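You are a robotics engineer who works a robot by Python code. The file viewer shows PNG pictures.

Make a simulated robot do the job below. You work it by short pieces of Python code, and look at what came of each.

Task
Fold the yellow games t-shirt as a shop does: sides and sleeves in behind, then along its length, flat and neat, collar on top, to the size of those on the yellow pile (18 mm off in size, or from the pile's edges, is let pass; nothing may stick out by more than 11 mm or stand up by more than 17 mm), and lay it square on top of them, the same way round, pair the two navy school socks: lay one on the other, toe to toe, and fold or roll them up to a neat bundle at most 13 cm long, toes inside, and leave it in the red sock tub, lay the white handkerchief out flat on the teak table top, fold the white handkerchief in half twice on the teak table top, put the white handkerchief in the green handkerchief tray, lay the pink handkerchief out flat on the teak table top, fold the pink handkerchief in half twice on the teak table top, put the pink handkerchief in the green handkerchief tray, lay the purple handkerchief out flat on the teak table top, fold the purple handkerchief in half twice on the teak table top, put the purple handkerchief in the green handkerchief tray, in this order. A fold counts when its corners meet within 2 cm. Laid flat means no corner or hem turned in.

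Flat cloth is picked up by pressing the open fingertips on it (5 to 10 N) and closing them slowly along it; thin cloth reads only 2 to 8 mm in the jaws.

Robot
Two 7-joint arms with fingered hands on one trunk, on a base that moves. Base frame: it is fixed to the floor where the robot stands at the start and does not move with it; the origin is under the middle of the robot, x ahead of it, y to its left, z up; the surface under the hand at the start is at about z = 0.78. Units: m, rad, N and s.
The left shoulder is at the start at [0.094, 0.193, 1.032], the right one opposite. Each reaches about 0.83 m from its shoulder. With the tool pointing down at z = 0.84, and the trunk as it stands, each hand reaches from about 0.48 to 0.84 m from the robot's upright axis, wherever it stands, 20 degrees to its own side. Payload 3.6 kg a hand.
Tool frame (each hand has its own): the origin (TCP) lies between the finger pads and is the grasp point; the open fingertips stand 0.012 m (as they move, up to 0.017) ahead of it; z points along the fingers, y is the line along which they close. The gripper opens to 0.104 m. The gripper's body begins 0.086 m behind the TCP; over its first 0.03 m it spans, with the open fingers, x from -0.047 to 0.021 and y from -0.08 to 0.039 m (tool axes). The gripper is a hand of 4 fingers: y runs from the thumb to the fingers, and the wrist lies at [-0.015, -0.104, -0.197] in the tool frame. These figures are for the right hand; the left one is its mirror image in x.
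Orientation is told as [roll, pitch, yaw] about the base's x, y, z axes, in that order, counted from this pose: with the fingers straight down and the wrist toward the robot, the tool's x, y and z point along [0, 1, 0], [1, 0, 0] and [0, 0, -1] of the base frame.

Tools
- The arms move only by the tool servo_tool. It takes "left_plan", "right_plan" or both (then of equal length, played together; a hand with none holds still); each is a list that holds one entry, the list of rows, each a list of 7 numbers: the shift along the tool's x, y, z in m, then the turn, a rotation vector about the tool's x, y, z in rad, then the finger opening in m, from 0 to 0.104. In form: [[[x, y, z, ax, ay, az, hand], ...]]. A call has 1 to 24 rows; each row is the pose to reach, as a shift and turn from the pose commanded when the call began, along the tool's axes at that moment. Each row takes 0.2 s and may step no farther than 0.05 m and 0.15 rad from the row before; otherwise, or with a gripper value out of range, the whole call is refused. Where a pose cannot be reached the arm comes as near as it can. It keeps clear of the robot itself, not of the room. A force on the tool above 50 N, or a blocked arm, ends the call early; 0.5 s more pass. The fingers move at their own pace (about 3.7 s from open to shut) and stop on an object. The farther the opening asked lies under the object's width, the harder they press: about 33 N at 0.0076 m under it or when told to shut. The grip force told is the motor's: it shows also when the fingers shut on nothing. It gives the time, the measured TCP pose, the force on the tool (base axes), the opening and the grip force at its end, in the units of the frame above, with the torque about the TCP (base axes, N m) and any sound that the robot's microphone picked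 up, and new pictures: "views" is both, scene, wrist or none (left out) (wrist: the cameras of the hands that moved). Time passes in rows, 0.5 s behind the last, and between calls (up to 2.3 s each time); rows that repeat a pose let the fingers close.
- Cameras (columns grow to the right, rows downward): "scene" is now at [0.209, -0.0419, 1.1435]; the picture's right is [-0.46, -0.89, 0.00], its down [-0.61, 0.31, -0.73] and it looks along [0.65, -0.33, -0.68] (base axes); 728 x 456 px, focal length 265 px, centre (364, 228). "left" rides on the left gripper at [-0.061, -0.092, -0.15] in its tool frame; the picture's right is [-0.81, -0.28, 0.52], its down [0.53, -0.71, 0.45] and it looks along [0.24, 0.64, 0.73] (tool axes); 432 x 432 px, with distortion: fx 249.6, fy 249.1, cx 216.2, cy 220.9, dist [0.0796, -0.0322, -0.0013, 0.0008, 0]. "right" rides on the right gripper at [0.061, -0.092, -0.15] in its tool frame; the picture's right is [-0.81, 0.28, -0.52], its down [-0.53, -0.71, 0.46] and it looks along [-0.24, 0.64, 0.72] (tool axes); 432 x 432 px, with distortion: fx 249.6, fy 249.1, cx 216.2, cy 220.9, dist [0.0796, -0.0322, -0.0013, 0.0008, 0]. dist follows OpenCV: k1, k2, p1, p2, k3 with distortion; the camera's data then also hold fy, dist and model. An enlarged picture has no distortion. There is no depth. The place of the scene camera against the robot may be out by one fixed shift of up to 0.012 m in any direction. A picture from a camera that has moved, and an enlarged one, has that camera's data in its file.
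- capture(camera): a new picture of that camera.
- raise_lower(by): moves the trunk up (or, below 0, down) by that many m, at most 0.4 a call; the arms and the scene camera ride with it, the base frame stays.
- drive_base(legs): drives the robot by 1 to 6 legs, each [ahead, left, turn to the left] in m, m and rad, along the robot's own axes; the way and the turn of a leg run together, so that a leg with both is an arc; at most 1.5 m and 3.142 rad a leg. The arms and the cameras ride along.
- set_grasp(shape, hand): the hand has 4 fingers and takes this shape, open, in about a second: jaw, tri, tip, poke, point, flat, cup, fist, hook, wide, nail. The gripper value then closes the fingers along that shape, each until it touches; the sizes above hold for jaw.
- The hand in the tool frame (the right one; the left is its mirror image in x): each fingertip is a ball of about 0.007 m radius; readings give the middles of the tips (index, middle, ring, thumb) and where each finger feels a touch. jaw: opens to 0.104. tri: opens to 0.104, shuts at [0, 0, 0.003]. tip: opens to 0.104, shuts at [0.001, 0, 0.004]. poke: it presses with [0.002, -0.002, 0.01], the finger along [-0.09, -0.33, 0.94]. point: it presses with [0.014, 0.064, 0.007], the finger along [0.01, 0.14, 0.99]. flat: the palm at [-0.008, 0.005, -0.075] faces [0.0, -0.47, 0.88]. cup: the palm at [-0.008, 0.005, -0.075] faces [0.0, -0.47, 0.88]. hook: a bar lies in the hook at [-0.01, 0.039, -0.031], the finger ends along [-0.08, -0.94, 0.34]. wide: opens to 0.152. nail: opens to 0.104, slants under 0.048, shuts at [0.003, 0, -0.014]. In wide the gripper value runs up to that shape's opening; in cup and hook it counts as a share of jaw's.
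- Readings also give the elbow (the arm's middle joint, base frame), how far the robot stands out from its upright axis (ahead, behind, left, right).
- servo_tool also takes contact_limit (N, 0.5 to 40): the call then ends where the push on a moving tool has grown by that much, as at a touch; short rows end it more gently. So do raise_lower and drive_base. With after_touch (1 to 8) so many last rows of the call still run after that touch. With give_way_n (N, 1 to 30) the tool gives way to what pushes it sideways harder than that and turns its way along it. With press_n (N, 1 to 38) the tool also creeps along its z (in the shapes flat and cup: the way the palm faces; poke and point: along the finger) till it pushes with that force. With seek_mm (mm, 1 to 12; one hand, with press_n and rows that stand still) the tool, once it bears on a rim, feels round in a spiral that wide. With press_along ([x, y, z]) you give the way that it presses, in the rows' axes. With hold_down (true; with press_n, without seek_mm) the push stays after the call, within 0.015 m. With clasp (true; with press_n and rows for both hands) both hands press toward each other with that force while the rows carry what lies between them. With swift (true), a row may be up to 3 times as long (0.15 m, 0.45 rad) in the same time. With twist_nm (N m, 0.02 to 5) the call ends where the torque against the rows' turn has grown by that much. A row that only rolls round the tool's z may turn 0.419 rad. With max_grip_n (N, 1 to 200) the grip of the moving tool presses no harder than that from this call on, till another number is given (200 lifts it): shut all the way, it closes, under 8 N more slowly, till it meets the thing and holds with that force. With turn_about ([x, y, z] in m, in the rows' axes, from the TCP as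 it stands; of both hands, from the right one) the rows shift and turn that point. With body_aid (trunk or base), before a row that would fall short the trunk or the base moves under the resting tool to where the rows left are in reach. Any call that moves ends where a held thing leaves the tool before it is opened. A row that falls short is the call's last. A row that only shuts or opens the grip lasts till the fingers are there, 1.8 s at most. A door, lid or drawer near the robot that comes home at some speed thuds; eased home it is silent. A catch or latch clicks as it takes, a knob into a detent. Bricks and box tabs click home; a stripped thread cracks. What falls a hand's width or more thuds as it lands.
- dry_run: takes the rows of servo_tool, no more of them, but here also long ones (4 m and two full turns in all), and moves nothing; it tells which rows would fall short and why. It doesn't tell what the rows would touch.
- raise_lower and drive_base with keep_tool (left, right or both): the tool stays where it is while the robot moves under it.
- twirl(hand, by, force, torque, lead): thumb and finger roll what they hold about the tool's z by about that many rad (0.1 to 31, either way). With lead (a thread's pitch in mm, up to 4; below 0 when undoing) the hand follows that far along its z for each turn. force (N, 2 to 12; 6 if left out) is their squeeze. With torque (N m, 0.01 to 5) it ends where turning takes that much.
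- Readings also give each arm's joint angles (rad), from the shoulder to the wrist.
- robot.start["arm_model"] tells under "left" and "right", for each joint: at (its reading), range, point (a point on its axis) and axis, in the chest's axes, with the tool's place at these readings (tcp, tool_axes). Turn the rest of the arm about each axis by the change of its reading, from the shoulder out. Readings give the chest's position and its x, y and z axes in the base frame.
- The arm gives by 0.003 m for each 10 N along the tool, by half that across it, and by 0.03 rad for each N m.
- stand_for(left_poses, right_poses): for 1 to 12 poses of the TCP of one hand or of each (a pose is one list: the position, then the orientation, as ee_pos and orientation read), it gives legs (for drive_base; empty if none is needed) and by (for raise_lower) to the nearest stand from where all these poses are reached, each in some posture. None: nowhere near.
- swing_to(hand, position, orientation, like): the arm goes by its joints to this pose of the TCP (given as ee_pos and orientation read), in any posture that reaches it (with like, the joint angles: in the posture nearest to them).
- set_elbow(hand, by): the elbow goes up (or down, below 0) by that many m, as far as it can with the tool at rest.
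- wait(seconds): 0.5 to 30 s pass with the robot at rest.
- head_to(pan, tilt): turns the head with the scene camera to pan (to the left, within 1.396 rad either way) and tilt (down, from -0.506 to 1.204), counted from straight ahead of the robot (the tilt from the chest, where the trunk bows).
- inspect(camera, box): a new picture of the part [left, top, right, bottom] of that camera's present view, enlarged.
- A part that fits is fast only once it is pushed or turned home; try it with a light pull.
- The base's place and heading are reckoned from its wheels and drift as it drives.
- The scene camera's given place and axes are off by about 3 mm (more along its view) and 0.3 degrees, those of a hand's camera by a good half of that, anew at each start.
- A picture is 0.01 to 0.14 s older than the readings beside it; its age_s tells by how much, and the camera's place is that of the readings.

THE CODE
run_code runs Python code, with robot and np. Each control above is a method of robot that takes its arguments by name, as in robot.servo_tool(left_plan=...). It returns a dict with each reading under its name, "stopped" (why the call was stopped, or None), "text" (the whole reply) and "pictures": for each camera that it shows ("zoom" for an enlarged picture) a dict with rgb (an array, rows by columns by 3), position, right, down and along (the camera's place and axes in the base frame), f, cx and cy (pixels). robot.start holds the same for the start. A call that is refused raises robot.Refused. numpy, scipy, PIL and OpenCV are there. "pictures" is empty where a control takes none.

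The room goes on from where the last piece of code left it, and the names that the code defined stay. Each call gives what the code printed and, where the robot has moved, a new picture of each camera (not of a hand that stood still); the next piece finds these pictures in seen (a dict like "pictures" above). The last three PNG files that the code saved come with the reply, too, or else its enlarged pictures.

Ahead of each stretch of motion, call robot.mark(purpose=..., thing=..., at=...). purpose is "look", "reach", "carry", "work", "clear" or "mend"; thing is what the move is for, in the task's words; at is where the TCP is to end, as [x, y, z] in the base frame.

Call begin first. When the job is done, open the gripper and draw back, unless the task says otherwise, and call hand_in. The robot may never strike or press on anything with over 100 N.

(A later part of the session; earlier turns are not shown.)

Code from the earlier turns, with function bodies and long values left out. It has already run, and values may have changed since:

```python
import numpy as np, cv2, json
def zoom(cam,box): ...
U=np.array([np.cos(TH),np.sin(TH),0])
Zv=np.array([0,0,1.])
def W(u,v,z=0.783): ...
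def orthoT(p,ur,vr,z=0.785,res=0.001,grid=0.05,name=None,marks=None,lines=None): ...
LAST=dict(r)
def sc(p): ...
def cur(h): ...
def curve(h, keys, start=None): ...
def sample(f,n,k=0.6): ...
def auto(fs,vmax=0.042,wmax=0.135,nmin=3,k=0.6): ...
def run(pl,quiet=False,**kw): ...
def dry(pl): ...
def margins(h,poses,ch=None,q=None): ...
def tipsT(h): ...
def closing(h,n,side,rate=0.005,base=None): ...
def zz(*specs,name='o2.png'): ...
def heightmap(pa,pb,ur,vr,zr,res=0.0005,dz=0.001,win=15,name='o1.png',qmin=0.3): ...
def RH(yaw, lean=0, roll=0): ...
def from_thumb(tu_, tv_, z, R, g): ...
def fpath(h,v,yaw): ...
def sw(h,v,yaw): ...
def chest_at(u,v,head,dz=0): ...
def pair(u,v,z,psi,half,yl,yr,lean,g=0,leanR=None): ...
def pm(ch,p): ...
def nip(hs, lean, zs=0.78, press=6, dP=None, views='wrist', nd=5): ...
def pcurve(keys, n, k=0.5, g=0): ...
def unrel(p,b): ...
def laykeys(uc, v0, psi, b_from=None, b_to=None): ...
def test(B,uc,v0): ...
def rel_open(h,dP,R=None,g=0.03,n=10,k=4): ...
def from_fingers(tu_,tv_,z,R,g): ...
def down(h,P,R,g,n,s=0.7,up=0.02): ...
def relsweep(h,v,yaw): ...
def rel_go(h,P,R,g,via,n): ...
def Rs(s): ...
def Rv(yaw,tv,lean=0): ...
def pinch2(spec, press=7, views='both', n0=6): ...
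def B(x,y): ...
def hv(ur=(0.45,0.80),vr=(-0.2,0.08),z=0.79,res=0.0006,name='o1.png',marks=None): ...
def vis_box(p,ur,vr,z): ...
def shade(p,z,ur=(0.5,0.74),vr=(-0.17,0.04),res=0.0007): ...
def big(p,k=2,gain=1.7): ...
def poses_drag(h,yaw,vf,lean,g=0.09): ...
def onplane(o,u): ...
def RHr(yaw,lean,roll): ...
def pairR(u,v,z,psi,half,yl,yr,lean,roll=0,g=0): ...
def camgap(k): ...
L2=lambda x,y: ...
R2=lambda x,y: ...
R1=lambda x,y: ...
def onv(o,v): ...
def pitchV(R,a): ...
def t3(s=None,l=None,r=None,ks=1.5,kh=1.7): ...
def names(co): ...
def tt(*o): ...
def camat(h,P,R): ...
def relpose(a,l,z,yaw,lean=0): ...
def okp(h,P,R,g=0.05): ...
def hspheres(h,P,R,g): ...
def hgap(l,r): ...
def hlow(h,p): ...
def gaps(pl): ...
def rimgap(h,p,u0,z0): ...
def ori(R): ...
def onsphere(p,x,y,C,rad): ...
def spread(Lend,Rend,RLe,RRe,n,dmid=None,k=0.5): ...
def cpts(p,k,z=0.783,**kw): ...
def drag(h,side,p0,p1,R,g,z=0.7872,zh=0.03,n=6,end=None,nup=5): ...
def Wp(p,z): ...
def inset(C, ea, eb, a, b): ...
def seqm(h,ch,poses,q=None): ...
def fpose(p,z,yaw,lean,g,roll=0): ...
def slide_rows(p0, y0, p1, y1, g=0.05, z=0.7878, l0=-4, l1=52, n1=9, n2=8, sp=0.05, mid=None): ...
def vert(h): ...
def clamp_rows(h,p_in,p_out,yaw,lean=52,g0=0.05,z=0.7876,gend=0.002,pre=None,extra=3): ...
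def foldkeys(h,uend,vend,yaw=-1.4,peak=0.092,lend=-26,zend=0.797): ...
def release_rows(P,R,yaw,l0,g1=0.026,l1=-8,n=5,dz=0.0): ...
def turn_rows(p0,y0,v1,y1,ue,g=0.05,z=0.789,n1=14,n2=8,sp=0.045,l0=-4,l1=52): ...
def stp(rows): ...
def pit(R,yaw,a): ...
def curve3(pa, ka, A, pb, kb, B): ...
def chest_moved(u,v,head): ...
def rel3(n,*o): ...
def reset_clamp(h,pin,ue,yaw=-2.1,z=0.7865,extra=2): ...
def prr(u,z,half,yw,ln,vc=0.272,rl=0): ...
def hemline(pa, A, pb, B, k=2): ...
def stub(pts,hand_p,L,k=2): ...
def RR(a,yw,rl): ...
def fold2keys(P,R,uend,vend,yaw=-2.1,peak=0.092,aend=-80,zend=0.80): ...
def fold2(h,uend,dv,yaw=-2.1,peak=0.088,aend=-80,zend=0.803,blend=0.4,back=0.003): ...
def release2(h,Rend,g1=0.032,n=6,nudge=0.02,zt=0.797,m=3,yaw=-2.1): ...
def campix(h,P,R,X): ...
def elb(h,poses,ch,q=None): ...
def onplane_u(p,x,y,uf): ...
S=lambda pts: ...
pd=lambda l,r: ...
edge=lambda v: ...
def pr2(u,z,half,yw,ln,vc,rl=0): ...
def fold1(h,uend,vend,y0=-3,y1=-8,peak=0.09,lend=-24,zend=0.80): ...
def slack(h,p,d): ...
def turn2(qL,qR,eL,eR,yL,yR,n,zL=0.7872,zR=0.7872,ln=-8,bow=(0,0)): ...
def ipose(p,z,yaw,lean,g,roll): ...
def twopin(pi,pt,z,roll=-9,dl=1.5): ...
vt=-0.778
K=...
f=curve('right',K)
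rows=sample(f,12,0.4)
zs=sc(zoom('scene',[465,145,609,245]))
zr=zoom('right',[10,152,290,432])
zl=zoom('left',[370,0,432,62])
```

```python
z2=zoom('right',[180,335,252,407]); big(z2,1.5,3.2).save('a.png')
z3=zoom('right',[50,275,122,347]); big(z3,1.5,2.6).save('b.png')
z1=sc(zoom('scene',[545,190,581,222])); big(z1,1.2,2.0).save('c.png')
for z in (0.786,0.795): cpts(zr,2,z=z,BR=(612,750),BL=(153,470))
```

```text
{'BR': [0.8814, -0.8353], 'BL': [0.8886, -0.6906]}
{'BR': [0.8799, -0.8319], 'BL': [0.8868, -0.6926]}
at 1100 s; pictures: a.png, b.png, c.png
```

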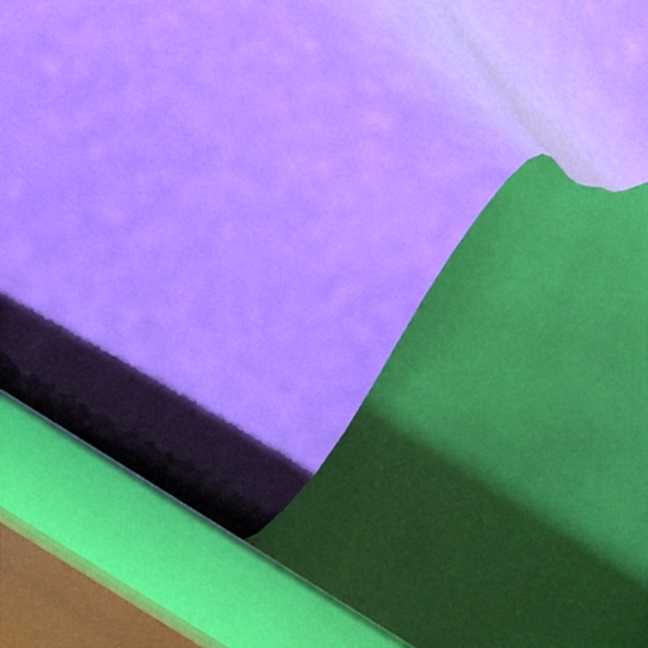

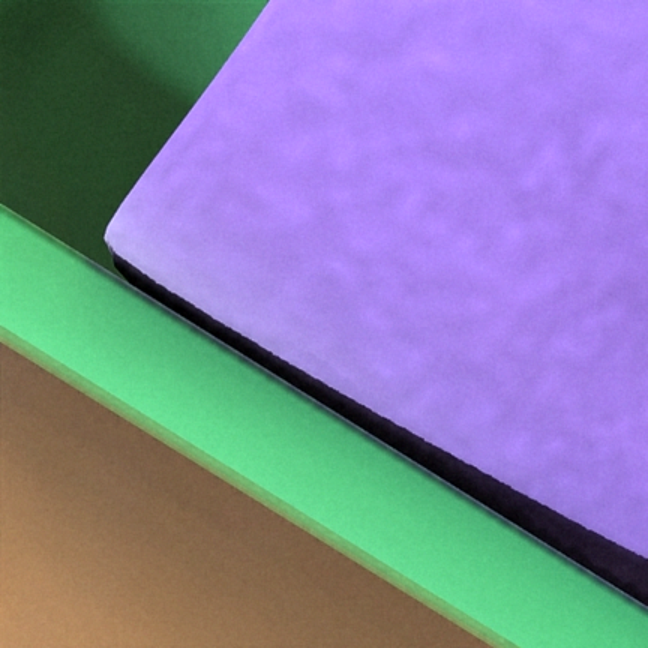

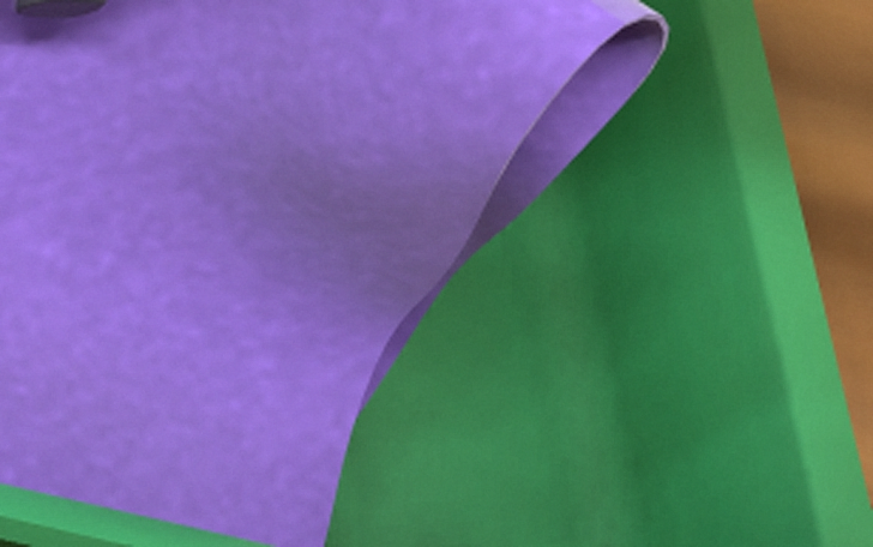

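```python
K=[(0.4,W(0.951,vt,0.856),RH(4,0,7),0.0),(0.75,W(0.964,vt,0.837),RH(5,2,6),0.0),(1,W(0.970,vt,0.823),RH(5,4,5),0.0)]
f=curve('right',K); rows=sample(f,7,0.5); print(stp(rows),[rimgap('right',p,0.876,0.824) for p in rows])
robot.mark(purpose='carry',thing='purple handkerchief',at=[float(x) for x in rows[-1][0]])
r=run({'right':rows}); print(np.round(tipsT('right'),4))
zs=sc(zoom('scene',[465,145,609,245])); big(zs,1.6,1.3).save('a.png')
zr=zoom('right',[0,132,300,432]); big(zr,2,1.6).save('b.png')
zl=zoom('left',[370,0,432,62]); big(zl,1.6,1.9).save('c.png')
```

```text
(np.float64(0.012072576042181168), np.float64(0.02224959555633113)) [0.061, 0.06, 0.06, 0.06, 0.056, 0.051, 0.048]
t 1101.6 stopped None
  left T [ 0.6357 -0.1987  0.9547] ori [ -0.2 -13.  -14. ] F [0.3, 0.1, 0.2] open 0.0487 grip 0.0 q [0.867, 1.168, -0.347, 2.115, 1.162, -0.949, 0.152]
  right T [ 0.97   -0.7788  0.8227] ori [ 5.1 -3.8  4.9] F [-0.6, -1.0, 0.3] open 0.0 grip 10.6 q [1.194, 0.658, -0.326, 1.052, 0.707, -0.965, 0.141]
  > right joints allow a turn about the tool's z of: [1.396, -0.698]
  > stops so far: 1, the hardest at 60 N
  err right [-0.     -0.0008 -0.0003] 0.005
[[ 0.9758 -0.7711  0.8187]
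 [ 0.9747 -0.7889  0.8166]
 [ 0.97   -0.8073  0.8214]
 [ 0.9606 -0.7773  0.8177]]
at 1102 s; pictures: scene, right, a.png, b.png, c.png
```

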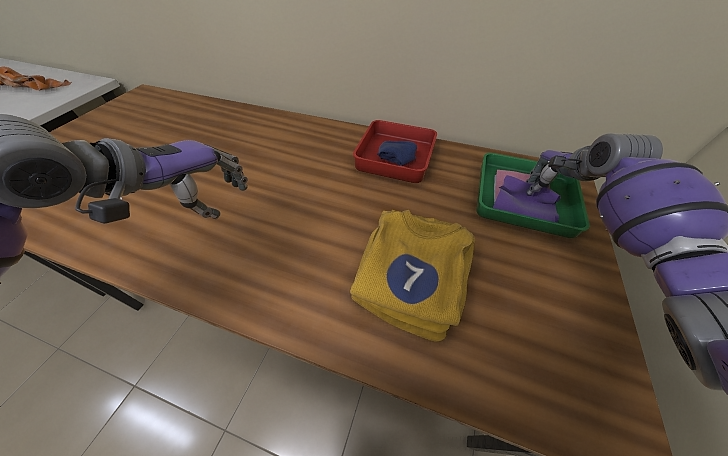

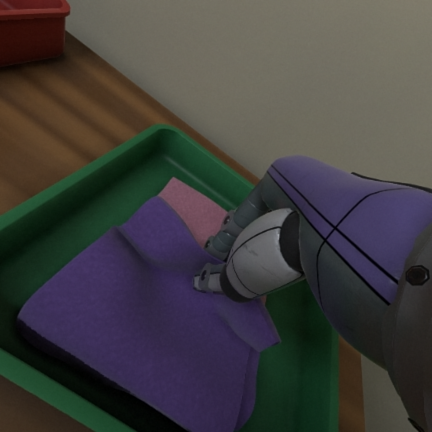

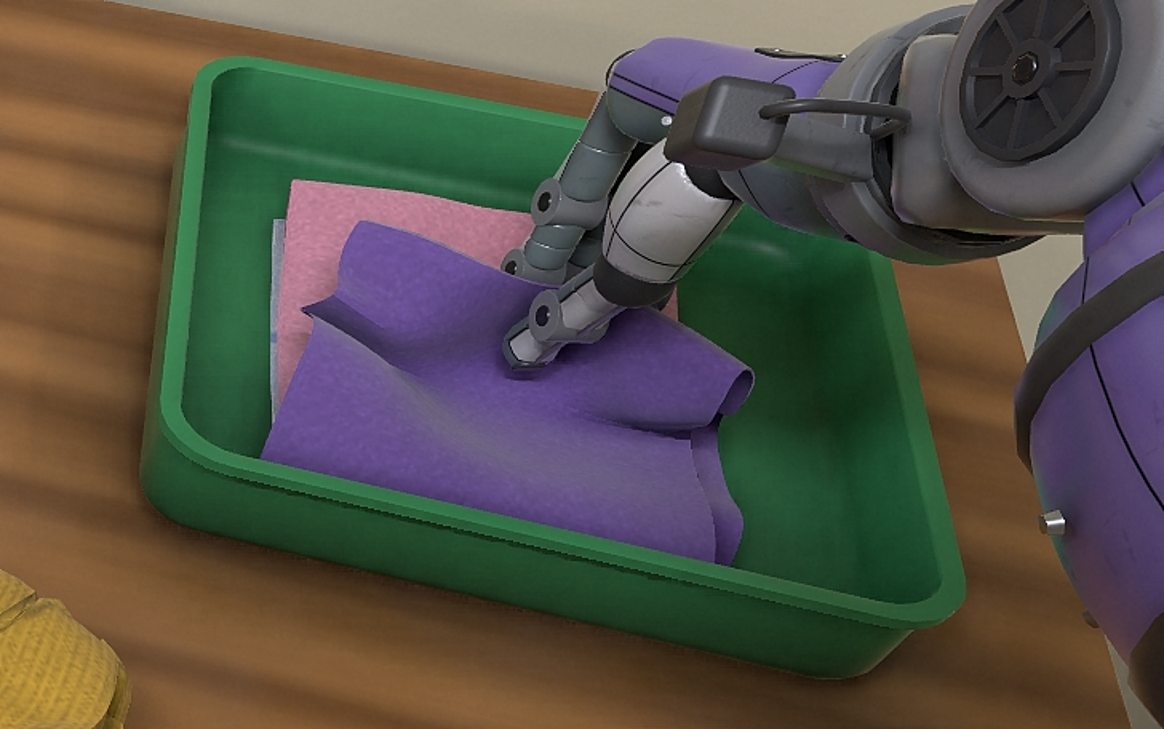

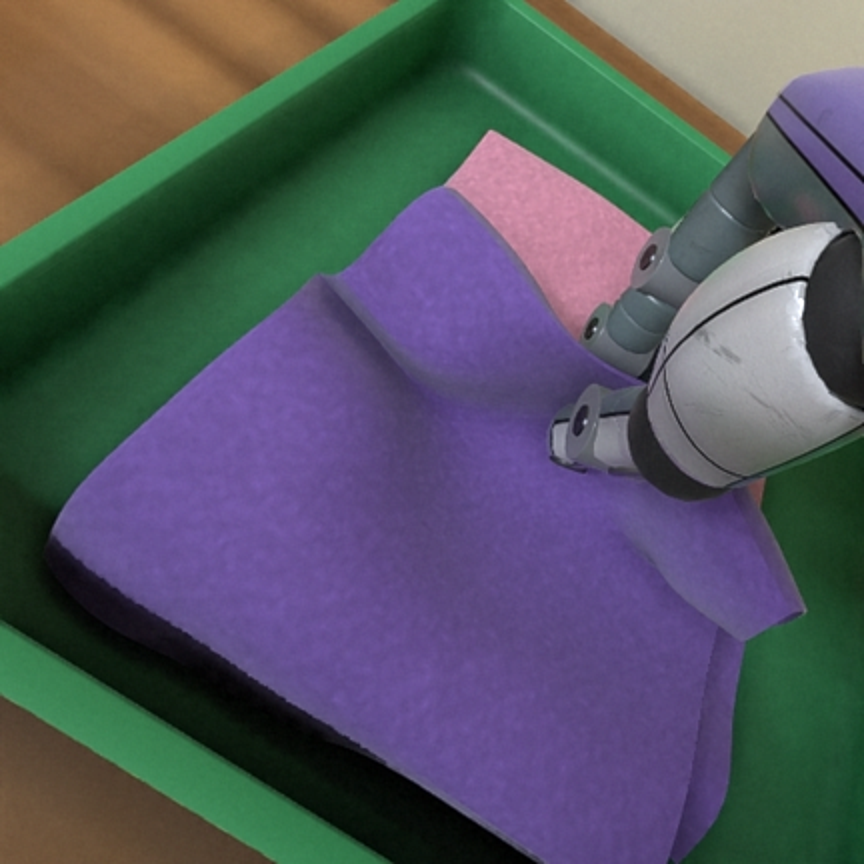

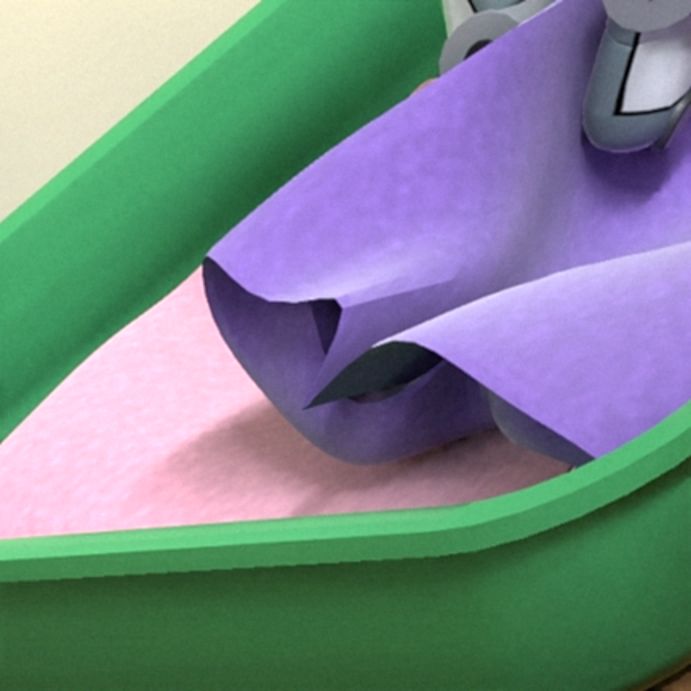

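```python
K=[(1,W(0.982,vt-0.001,0.821),RH(-2,3,3),0.0)]
f=curve('right',K); rows=sample(f,4,0.5); print(stp(rows),margins('right',rows))
r=dry({'right':rows})
if r['text'].startswith('every'):
    robot.mark(purpose='carry',thing='purple handkerchief',at=[float(x) for x in rows[-1][0]])
    r=run({'right':rows}); print(np.round(tipsT('right'),4))
    zs=sc(zoom('scene',[465,145,609,245])); big(zs,1.6,1.3).save('a.png')
    zr=zoom('right',[0,132,300,432]); big(zr,2,1.9).save('b.png')
    zl=zoom('left',[370,0,432,62]); big(zl,1.6,1.9).save('c.png')
```

```text
(np.float64(0.0036643038041306556), np.float64(0.038752538268759754)) [1.01, 0.99, 0.97, 0.96]
every row is in reach
right fingertips at the last pose, as now bent (base frame): [[0.744, -1.01, 0.817], [0.737, -1.026, 0.816], [0.726, -1.039, 0.821], [0.729, -1.009, 0.817]]
t 1102.8 stopped None
  left T [ 0.6356 -0.1986  0.9548] ori [ -0.1 -13.  -14. ] F [0.4, 0.2, 0.2] open 0.0487 grip 0.0 q [0.867, 1.168, -0.347, 2.115, 1.162, -0.949, 0.152]
  right T [ 0.9825 -0.7784  0.8211] ori [ 3.1 -3.1 -2. ] F [-1.2, -1.0, -0.1] open 0.0 grip 10.5 q [1.251, 0.609, -0.356, 0.993, 0.546, -0.984, 0.295]
  > right joints allow a turn about the tool's z of: [1.047, -0.698]
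  > stops so far: 1, the hardest at 60 N
  err right [0.0005 0.0006 0.0001] 0.002
[[ 0.9892 -0.7715  0.8168]
 [ 0.9859 -0.7891  0.8153]
 [ 0.979  -0.8066  0.8208]
 [ 0.9733 -0.7759  0.8161]]
at 1103 s; pictures: scene, right, a.png, b.png, c.png
```

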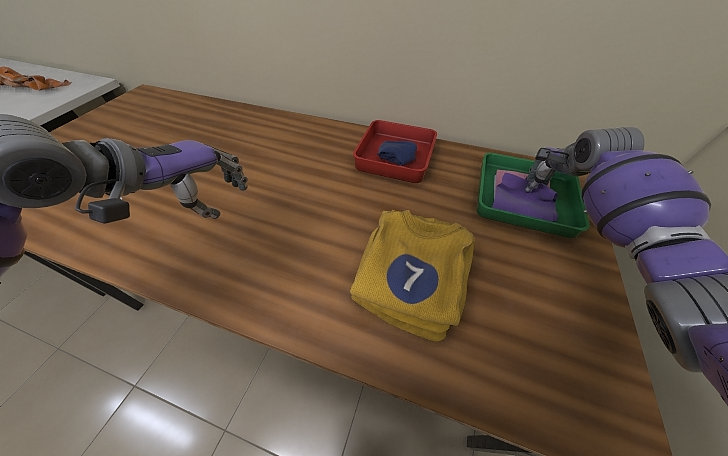

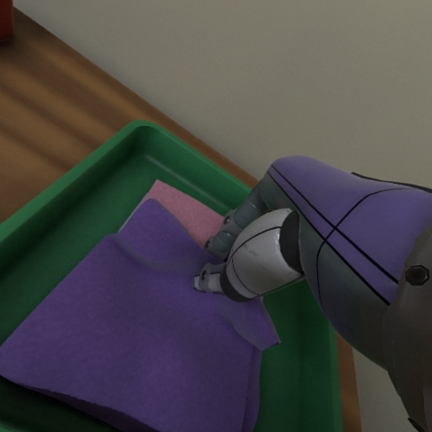

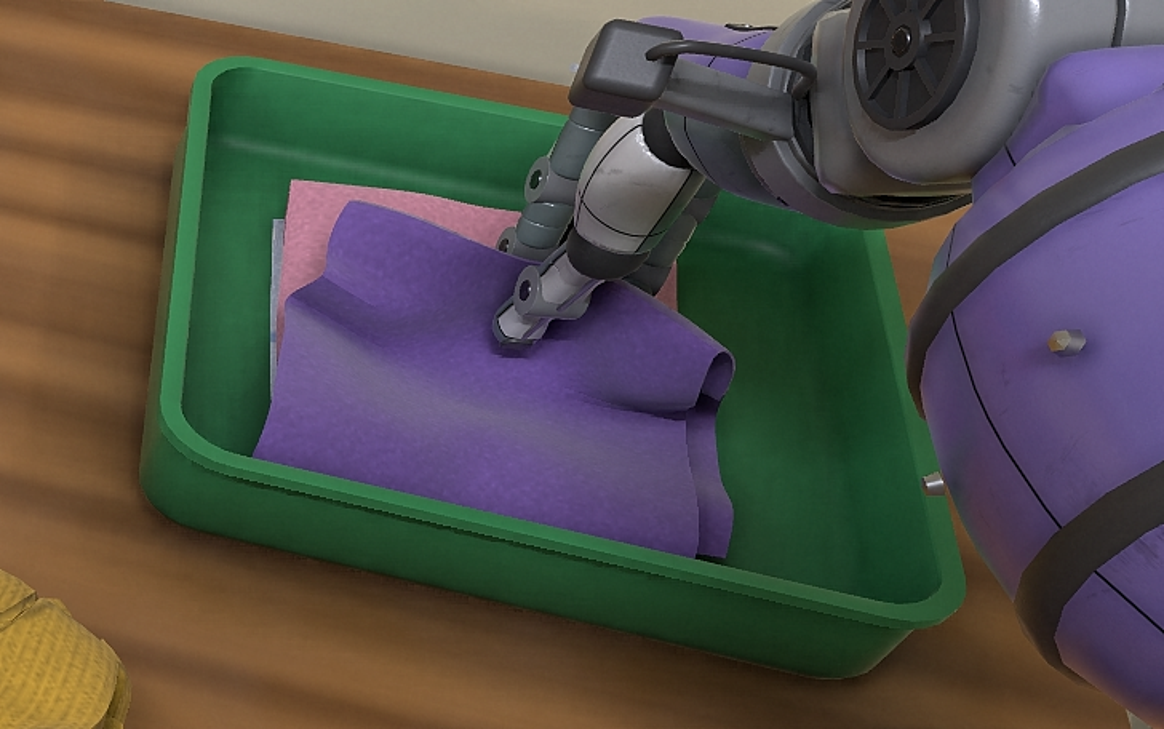

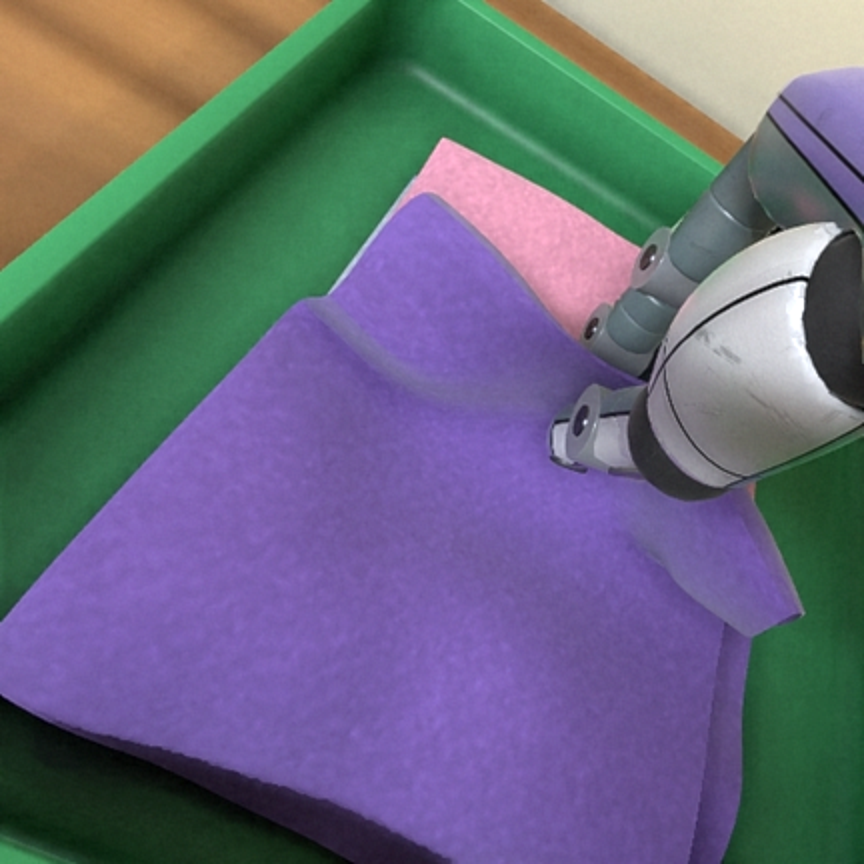

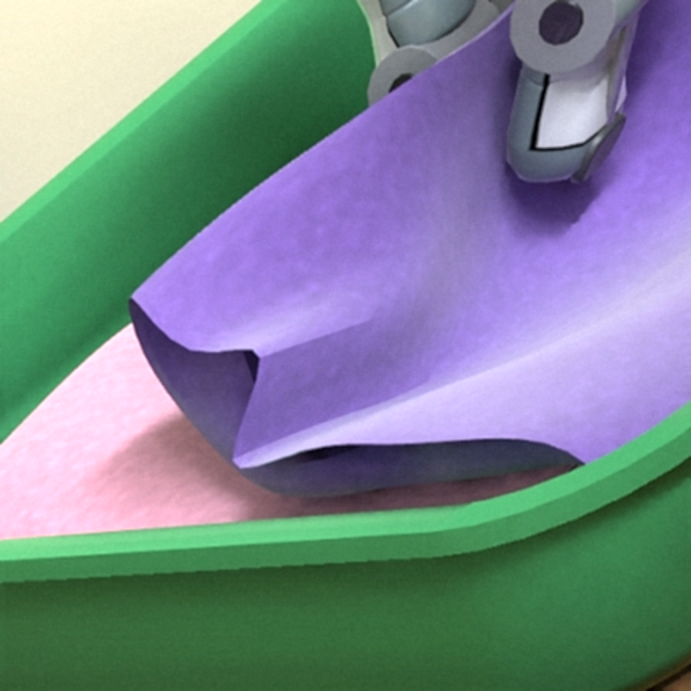

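```python
rows=release2('right',RH(9,12),g1=0.034,n=6,nudge=0.022,zt=0.8185,m=3,yaw=-4)
print(margins('right',rows),[rimgap('right',p,1.094,0.824) for p in rows],[rimgap('right',p,0.876,0.824) for p in rows]); r=dry({'right':rows})
if r['text'].startswith('every'):
    robot.mark(purpose='clear',thing='purple handkerchief',at=[float(x) for x in rows[-1][0]])
    r=run({'right':rows}); print(np.round(tipsT('right'),4))
    zs=sc(zoom('scene',[465,145,609,245])); big(zs,1.6,1.3).save('a.png')
    zr=zoom('right',[0,132,300,432]); big(zr,2,1.9).save('b.png')
    zl=zoom('left',[370,0,432,62]); big(zl,1.6,1.9).save('c.png')
```

```text
[0.98, 0.98, 0.99, 0.99, 0.99, 0.97, 0.92, 0.84, 0.77] [0.072, 0.07, 0.066, 0.063, 0.06, 0.056, 0.05, 0.043, 0.038] [0.055, 0.056, 0.056, 0.057, 0.057, 0.059, 0.065, 0.073, 0.079]
every row is in reach
right fingertips at the last pose, as now bent (base frame): [[0.781, -1.017, 0.823], [0.777, -1.033, 0.823], [0.768, -1.048, 0.828], [0.765, -1.019, 0.821]]
t 1105.1 stopped None
  left T [ 0.6357 -0.1987  0.9547] ori [ -0.1 -13.  -14. ] F [0.3, 0.0, 0.0] open 0.0487 grip 0.1 q [0.867, 1.168, -0.347, 2.115, 1.162, -0.949, 0.152]
  right T [ 1.0191 -0.7763  0.827 ] ori [ -0.3 -11.9   8.7] F [-1.2, -1.2, -0.1] open 0.0336 grip 0.1 q [1.316, 0.586, -0.379, 0.822, 0.686, -0.74, -0.03]
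  > right joints allow a turn about the tool's z of: [1.222, -0.349]
  > stops so far: 1, the hardest at 60 N
  err right [-0.001  -0.0004  0.0001] 0.008
[[ 1.0411 -0.7671  0.8278]
 [ 1.0439 -0.7835  0.8283]
 [ 1.0481 -0.8     0.8321]
 [ 0.996  -0.781   0.8188]]
at 1105 s; pictures: scene, right, a.png, b.png, c.png
```

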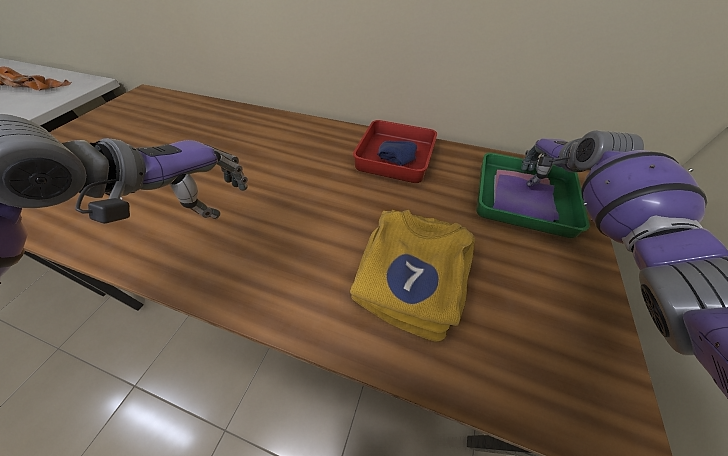

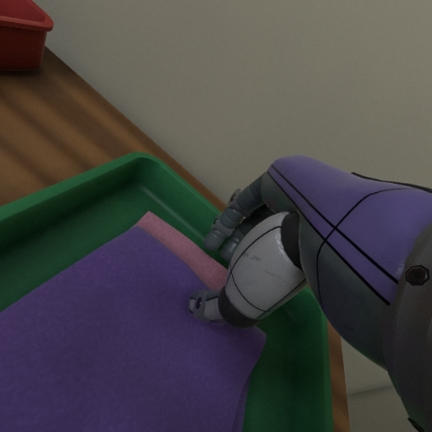

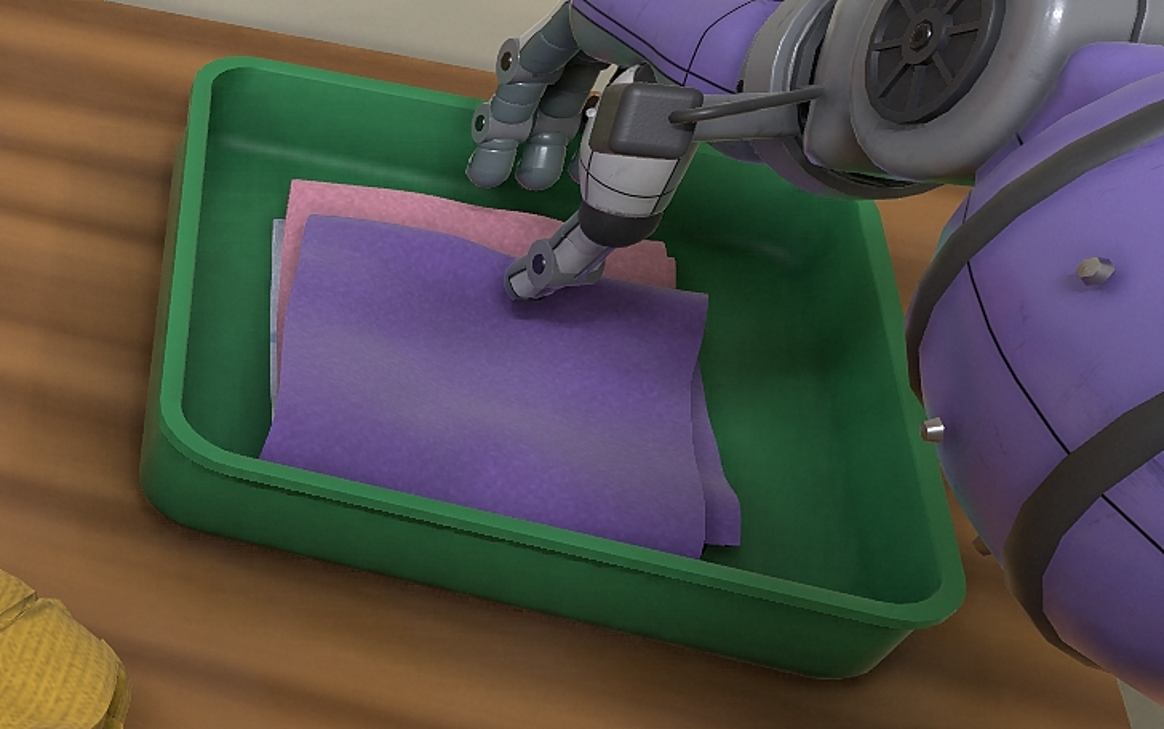

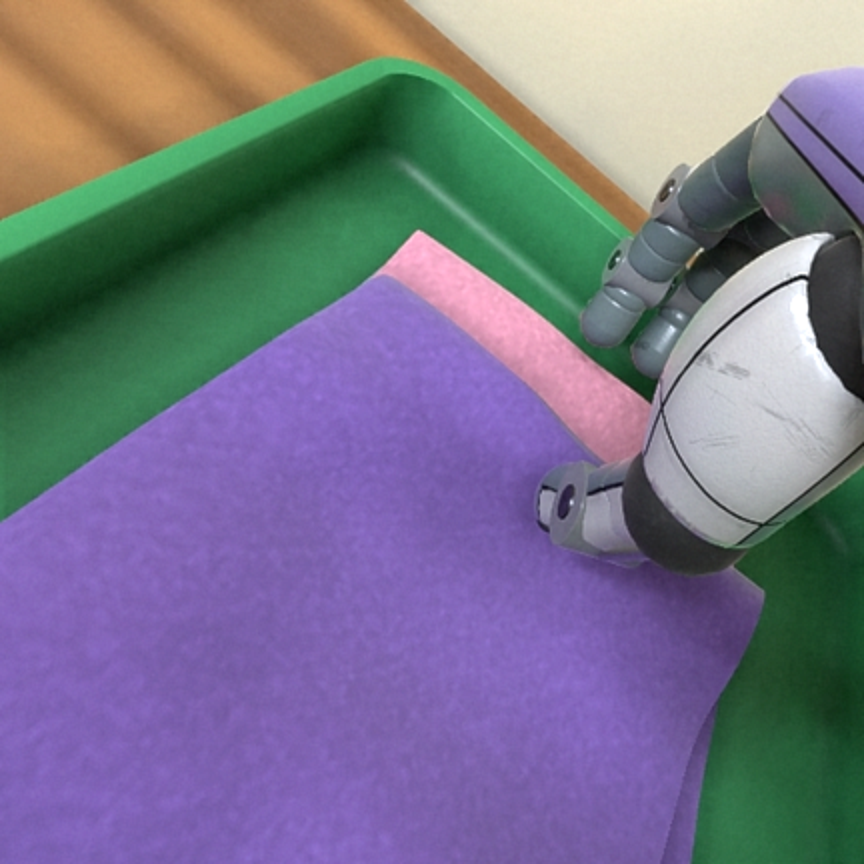

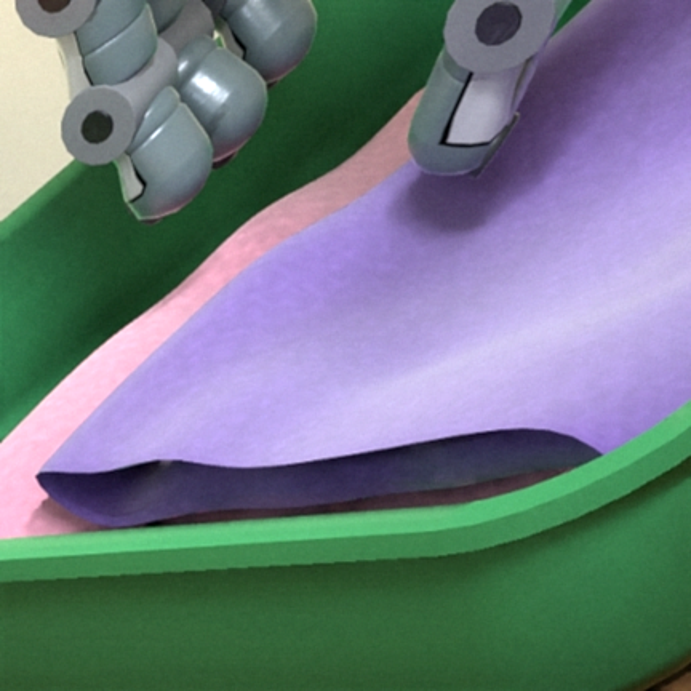

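```python
P,R=cur('right')
Pe,Re=W(0.955,-0.822,0.885),RH(-3,-2,-6)
for p in ((0.885,-0.835,0.787),(0.91,-0.852,0.8),(0.89,-0.70,0.79)): print(campix('right',Pe,Re,W(*p)))
pl=auto({'right':curve('right',[(0.35,P+Zv*0.03-U*0.006,R,0.036),(1,Pe,Re,0.04)])},vmax=0.03); print(len(pl['right']))
r=dry(pl)
if r['text'].startswith('every'):
    robot.mark(purpose='clear',thing='purple handkerchief',at=[float(x) for x in Pe])
    r=run(pl)
    zs=sc(zoom('scene',[465,145,609,245])); big(zs,1.6,1.3).save('a.png')
    zr=zoom('right',[0,132,300,432]); big(zr,2,1.9).save('b.png')
    c,_=campix('right',*cur('right'),W(0.90,-0.84,0.795))
    z2=zoom('right',[int(c[0]-36),min(360,int(c[1]-36)),int(c[0]+36),min(432,int(c[1]+36))]); big(z2,1.8,3.0).save('c.png')
```

```text
(array([135., 375.]), array([ 0.872, -0.741,  1.031]))
(array([170., 351.]), array([ 0.872, -0.741,  1.031]))
(array([-35., 303.]), array([ 0.872, -0.741,  1.031]))
6
every row is in reach
right fingertips at the last pose, as now bent (base frame): [[0.723, -1.051, 0.88], [0.718, -1.067, 0.881], [0.714, -1.083, 0.887], [0.675, -1.042, 0.883]]
t 1106.9 stopped None
  left T [ 0.6356 -0.1986  0.9547] ori [ -0.2 -13.  -14. ] F [0.4, -0.1, 0.1] open 0.0487 grip 0.0 q [0.866, 1.168, -0.347, 2.115, 1.162, -0.949, 0.152]
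  right T [ 0.9553 -0.8231  0.8843] ori [-5.9  2.3 -2.9] F [-1.2, -1.1, -0.5] open 0.0398 grip 0.1 q [1.302, 0.726, -0.386, 1.169, 0.527, -1.292, 0.298]
  > right joints allow a turn about the tool's z of: [1.222, -0.873]
  > stops so far: 1, the hardest at 60 N
  err right [ 0.0003 -0.0011 -0.0007] 0.006
at 1107 s; pictures: scene, right, a.png, b.png, c.png
```

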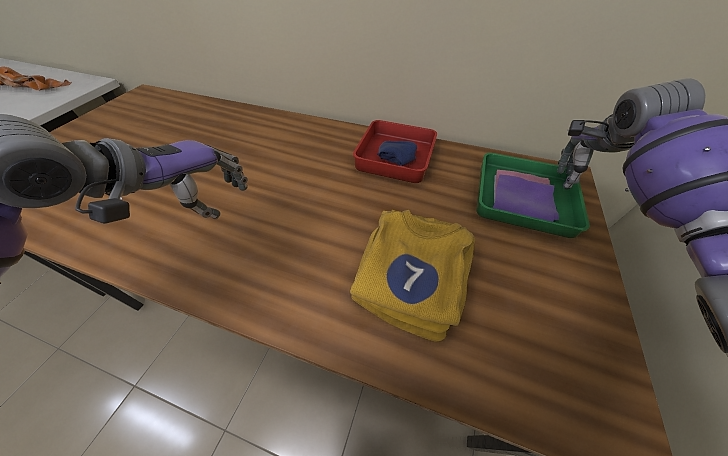

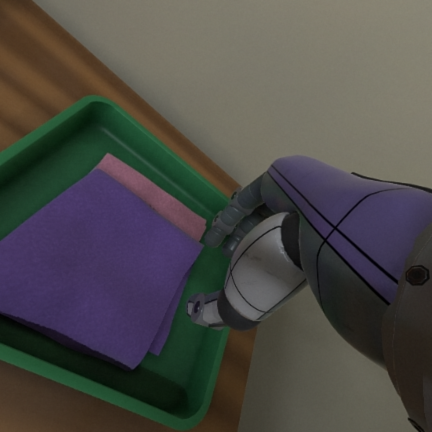

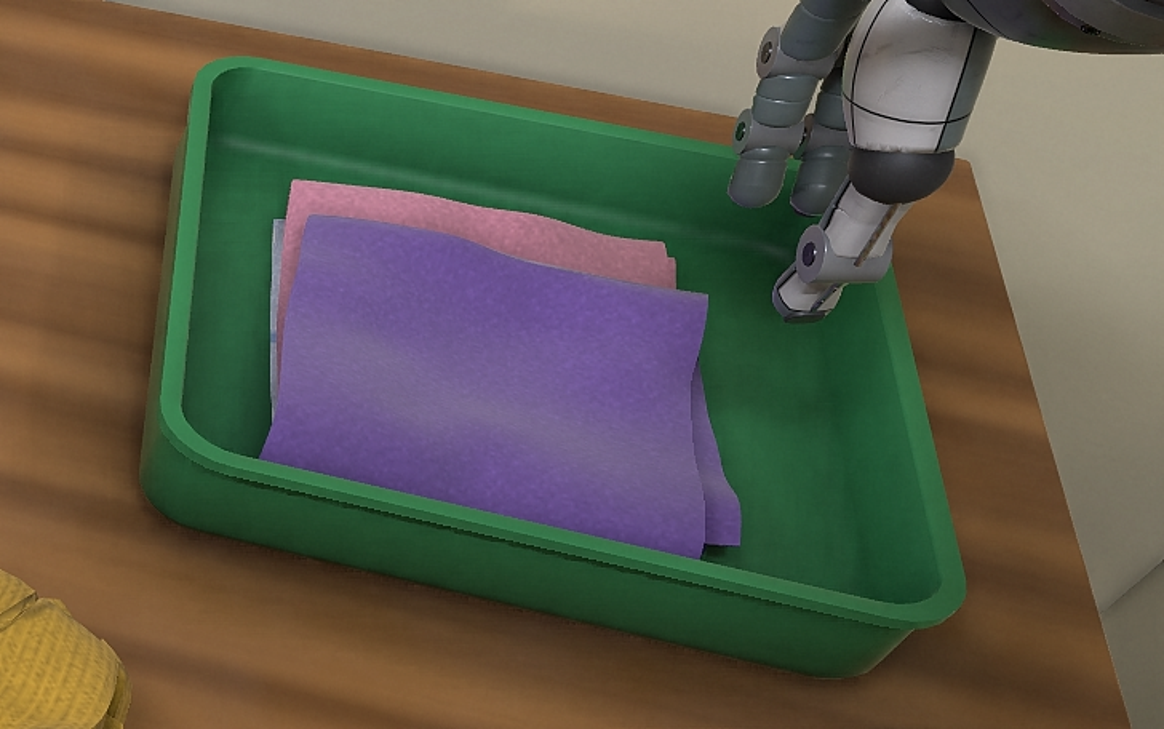

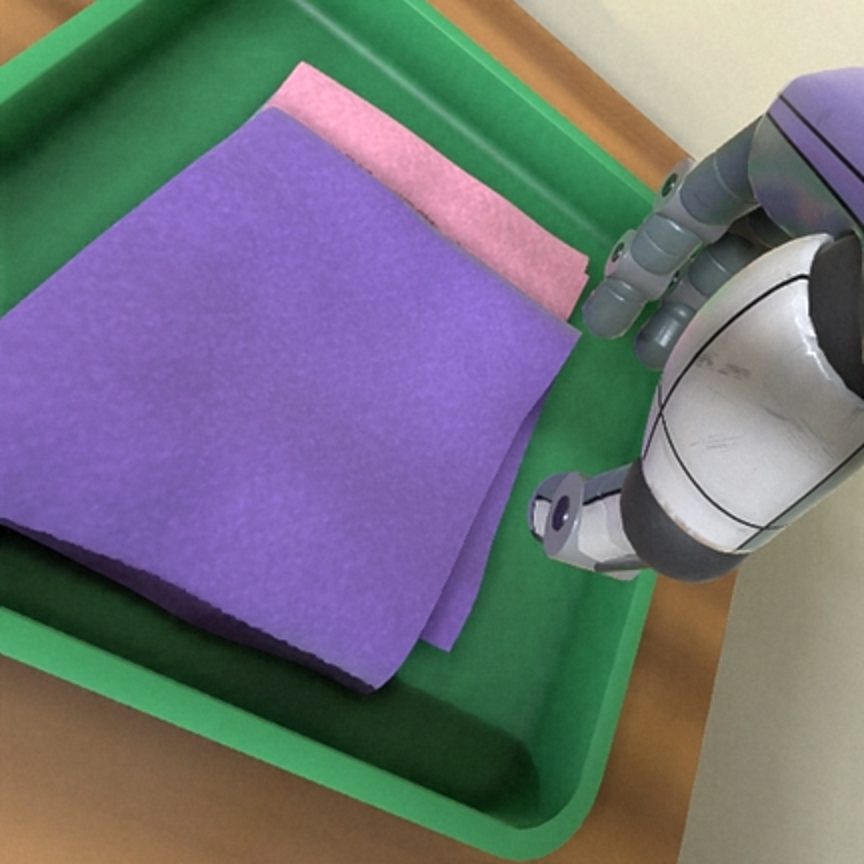

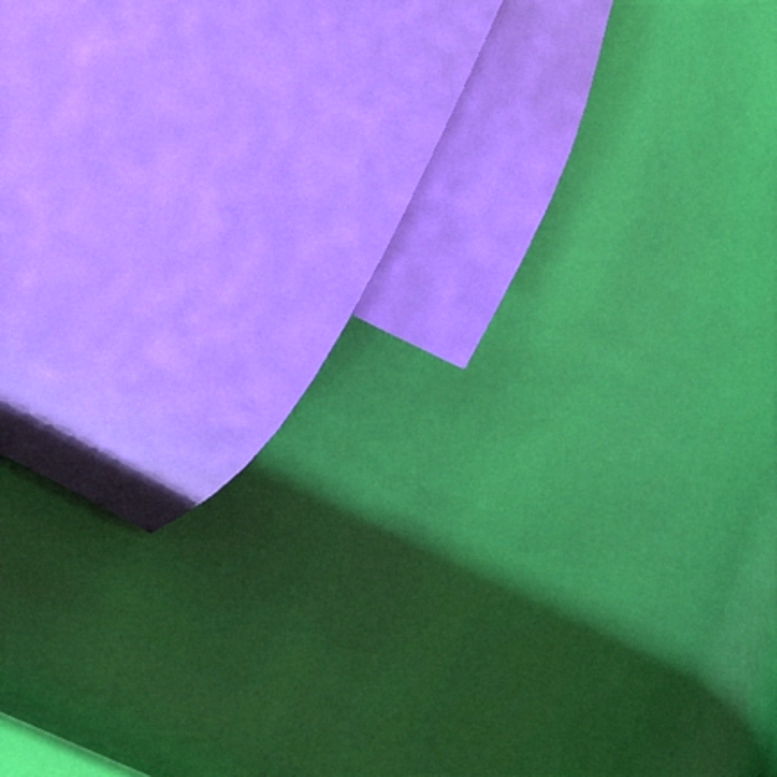

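```python
print('under',tt((zs,741/1.6,546/1.6),(z2,466/1.8,369/1.8)))
print('creaseR',tt((zs,708/1.6,295/1.6),(zr,582/2,333/2)),'creaseL',tt((zs,309/1.6,216/1.6),(zr,268/2,108/2)))
for z in (0.785,0.79,0.795,0.80): cpts(z2,1.8,z=z,upper=(151,532),junction=(353,316),shoulder=(290,415))
orthoT(zr,(0.85,1.08),(-0.92,-0.68),z=0.795,res=0.0003,grid=0.01,name='o1.png')
z1=sc(zoom('scene',[540,200,570,226])); big(z1,1.3,2.2).save('a.png')
```

```text
under (array([ 0.9036, -0.8419,  0.8059]), np.float64(0.0013))
creaseR (array([ 1.0123, -0.8419,  0.818 ]), np.float64(0.0007)) creaseL (array([ 1.0241, -0.7126,  0.8128]), np.float64(0.0009))
{'upper': [0.8881, -0.8292], 'junction': [0.9071, -0.8383], 'shoulder': [0.8988, -0.8364]}
{'upper': [0.8878, -0.8275], 'junction': [0.9064, -0.8364], 'shoulder': [0.8983, -0.8345]}
{'upper': [0.8875, -0.8257], 'junction': [0.9057, -0.8344], 'shoulder': [0.8978, -0.8326]}
{'upper': [0.8872, -0.8239], 'junction': [0.9051, -0.8325], 'shoulder': [0.8973, -0.8307]}
at 1107 s; pictures: o1.png, a.png
```

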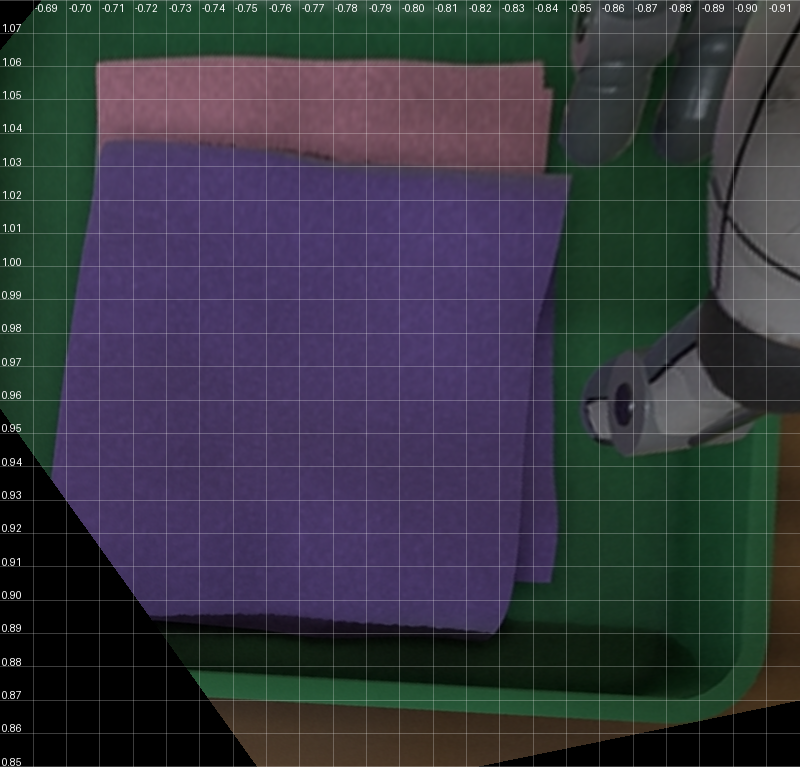

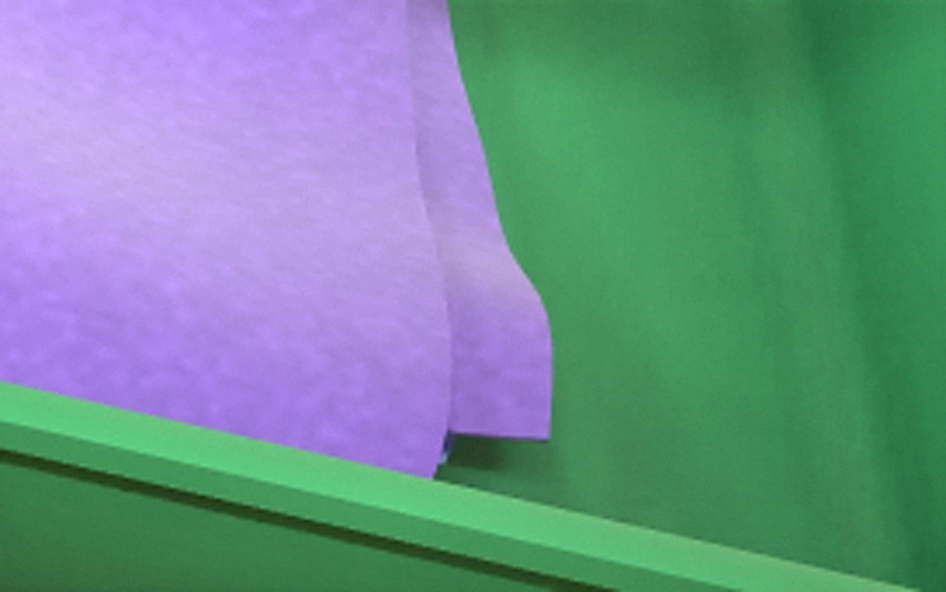

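```python
def twopin2(pi,pt,roll=-14):
    # pi, pt: (u,v,z) of index and thumb tips
    d=W(*pi)-W(*pt); L=np.linalg.norm(d); yd=np.sqrt(L*L-0.006**2-0.0012**2); a=np.array([0.006,yd,0.0012])
    from scipy.optimize import least_squares
    s=least_squares(lambda x:RH(x[0],x[1],roll)@a-d,[10,5]).x; R=RH(s[0],s[1],roll)
    return (W(*pt)-R@np.array([0.0004,-yd/2-0.001,0.003]),R,yd-0.014),s
pT=np.array([0.914,-0.8365,0.7955]); pI=np.array([0.975,-0.805,0.806])
p_dn,s=twopin2(pI,pT); print(s,p_dn[2],rimgap('right',p_dn,0.8705,0.822),rimgap('right',p_dn,0.864,0.822))
p_end,s=twopin2(pI+[0.017,-0.004,0],pT); print(s,p_end[2],rimgap('right',p_end,0.8705,0.822))
hp=(p_dn[0]+Zv*0.031,p_dn[1],p_dn[2])
pl=auto({'right':curve('right',[(0.6,hp[0]+Zv*0.012,hp[1],hp[2]),(1,*hp)])},nmin=6); print(len(pl['right']),margins('right',[hp,p_dn,p_end]))
r=dry(pl)
if r['text'].startswith('every'):
    robot.mark(purpose='mend',thing='purple handkerchief',at=[float(x) for x in p_dn[0]])
    r=run(pl); print(np.round(tipsT('right'),4),LAST['right_fingertips'])
    zs=sc(zoom('scene',[510,170,590,230])); big(zs,1.5,1.5).save('a.png')
    zr=zoom('right',[130,240,260,370]); big(zr,1.8,2.2).save('b.png')
    orthoT(zr,(0.87,0.97),(-0.88,-0.79),z=0.809,res=0.00015,grid=0.01,name='o1.png')
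```

```text
[22.69013123 10.88895867] 0.05518135586991617 0.008 0.012
[15.58594562  9.05343724] 0.06914481342813872 0.013
9 [1.17, 1.23, 1.17]
every row is in reach
right fingertips at the last pose, as now bent (base frame): [[0.717, -1.038, 0.837], [0.718, -1.054, 0.841], [0.719, -1.07, 0.849], [0.663, -1.05, 0.829]]
t 1109.0 stopped None
  left T [ 0.6357 -0.1986  0.9547] ori [ -0.2 -13.  -14. ] F [0.5, 0.1, 0.0] open 0.0487 grip 0.1 q [0.867, 1.168, -0.347, 2.115, 1.162, -0.949, 0.152]
  right T [ 0.9461 -0.8224  0.8363] ori [-13.9 -10.9  22.8] F [-1.3, -1.1, -0.1] open 0.0534 grip 0.1 q [0.995, 0.869, -0.382, 1.344, 0.717, -0.801, -0.031]
  > right joints allow a turn about the tool's z of: [2.269, -1.047]
  > stops so far: 1, the hardest at 60 N
  err right [0.0005 0.0006 0.0001] 0.003
[[ 0.9761 -0.8047  0.8375]
 [ 0.9817 -0.8203  0.8409]
 [ 0.9879 -0.8347  0.8498]
 [ 0.9156 -0.8367  0.8271]] [[0.0058, 0.0341, 0.0041], [-0.0111, 0.0339, 0.0046], [-0.0284, 0.0357, -0.0001], [-0.0007, -0.0348, 0.0029]]
at 1109 s; pictures: scene, right, a.png, b.png, o1.png
```

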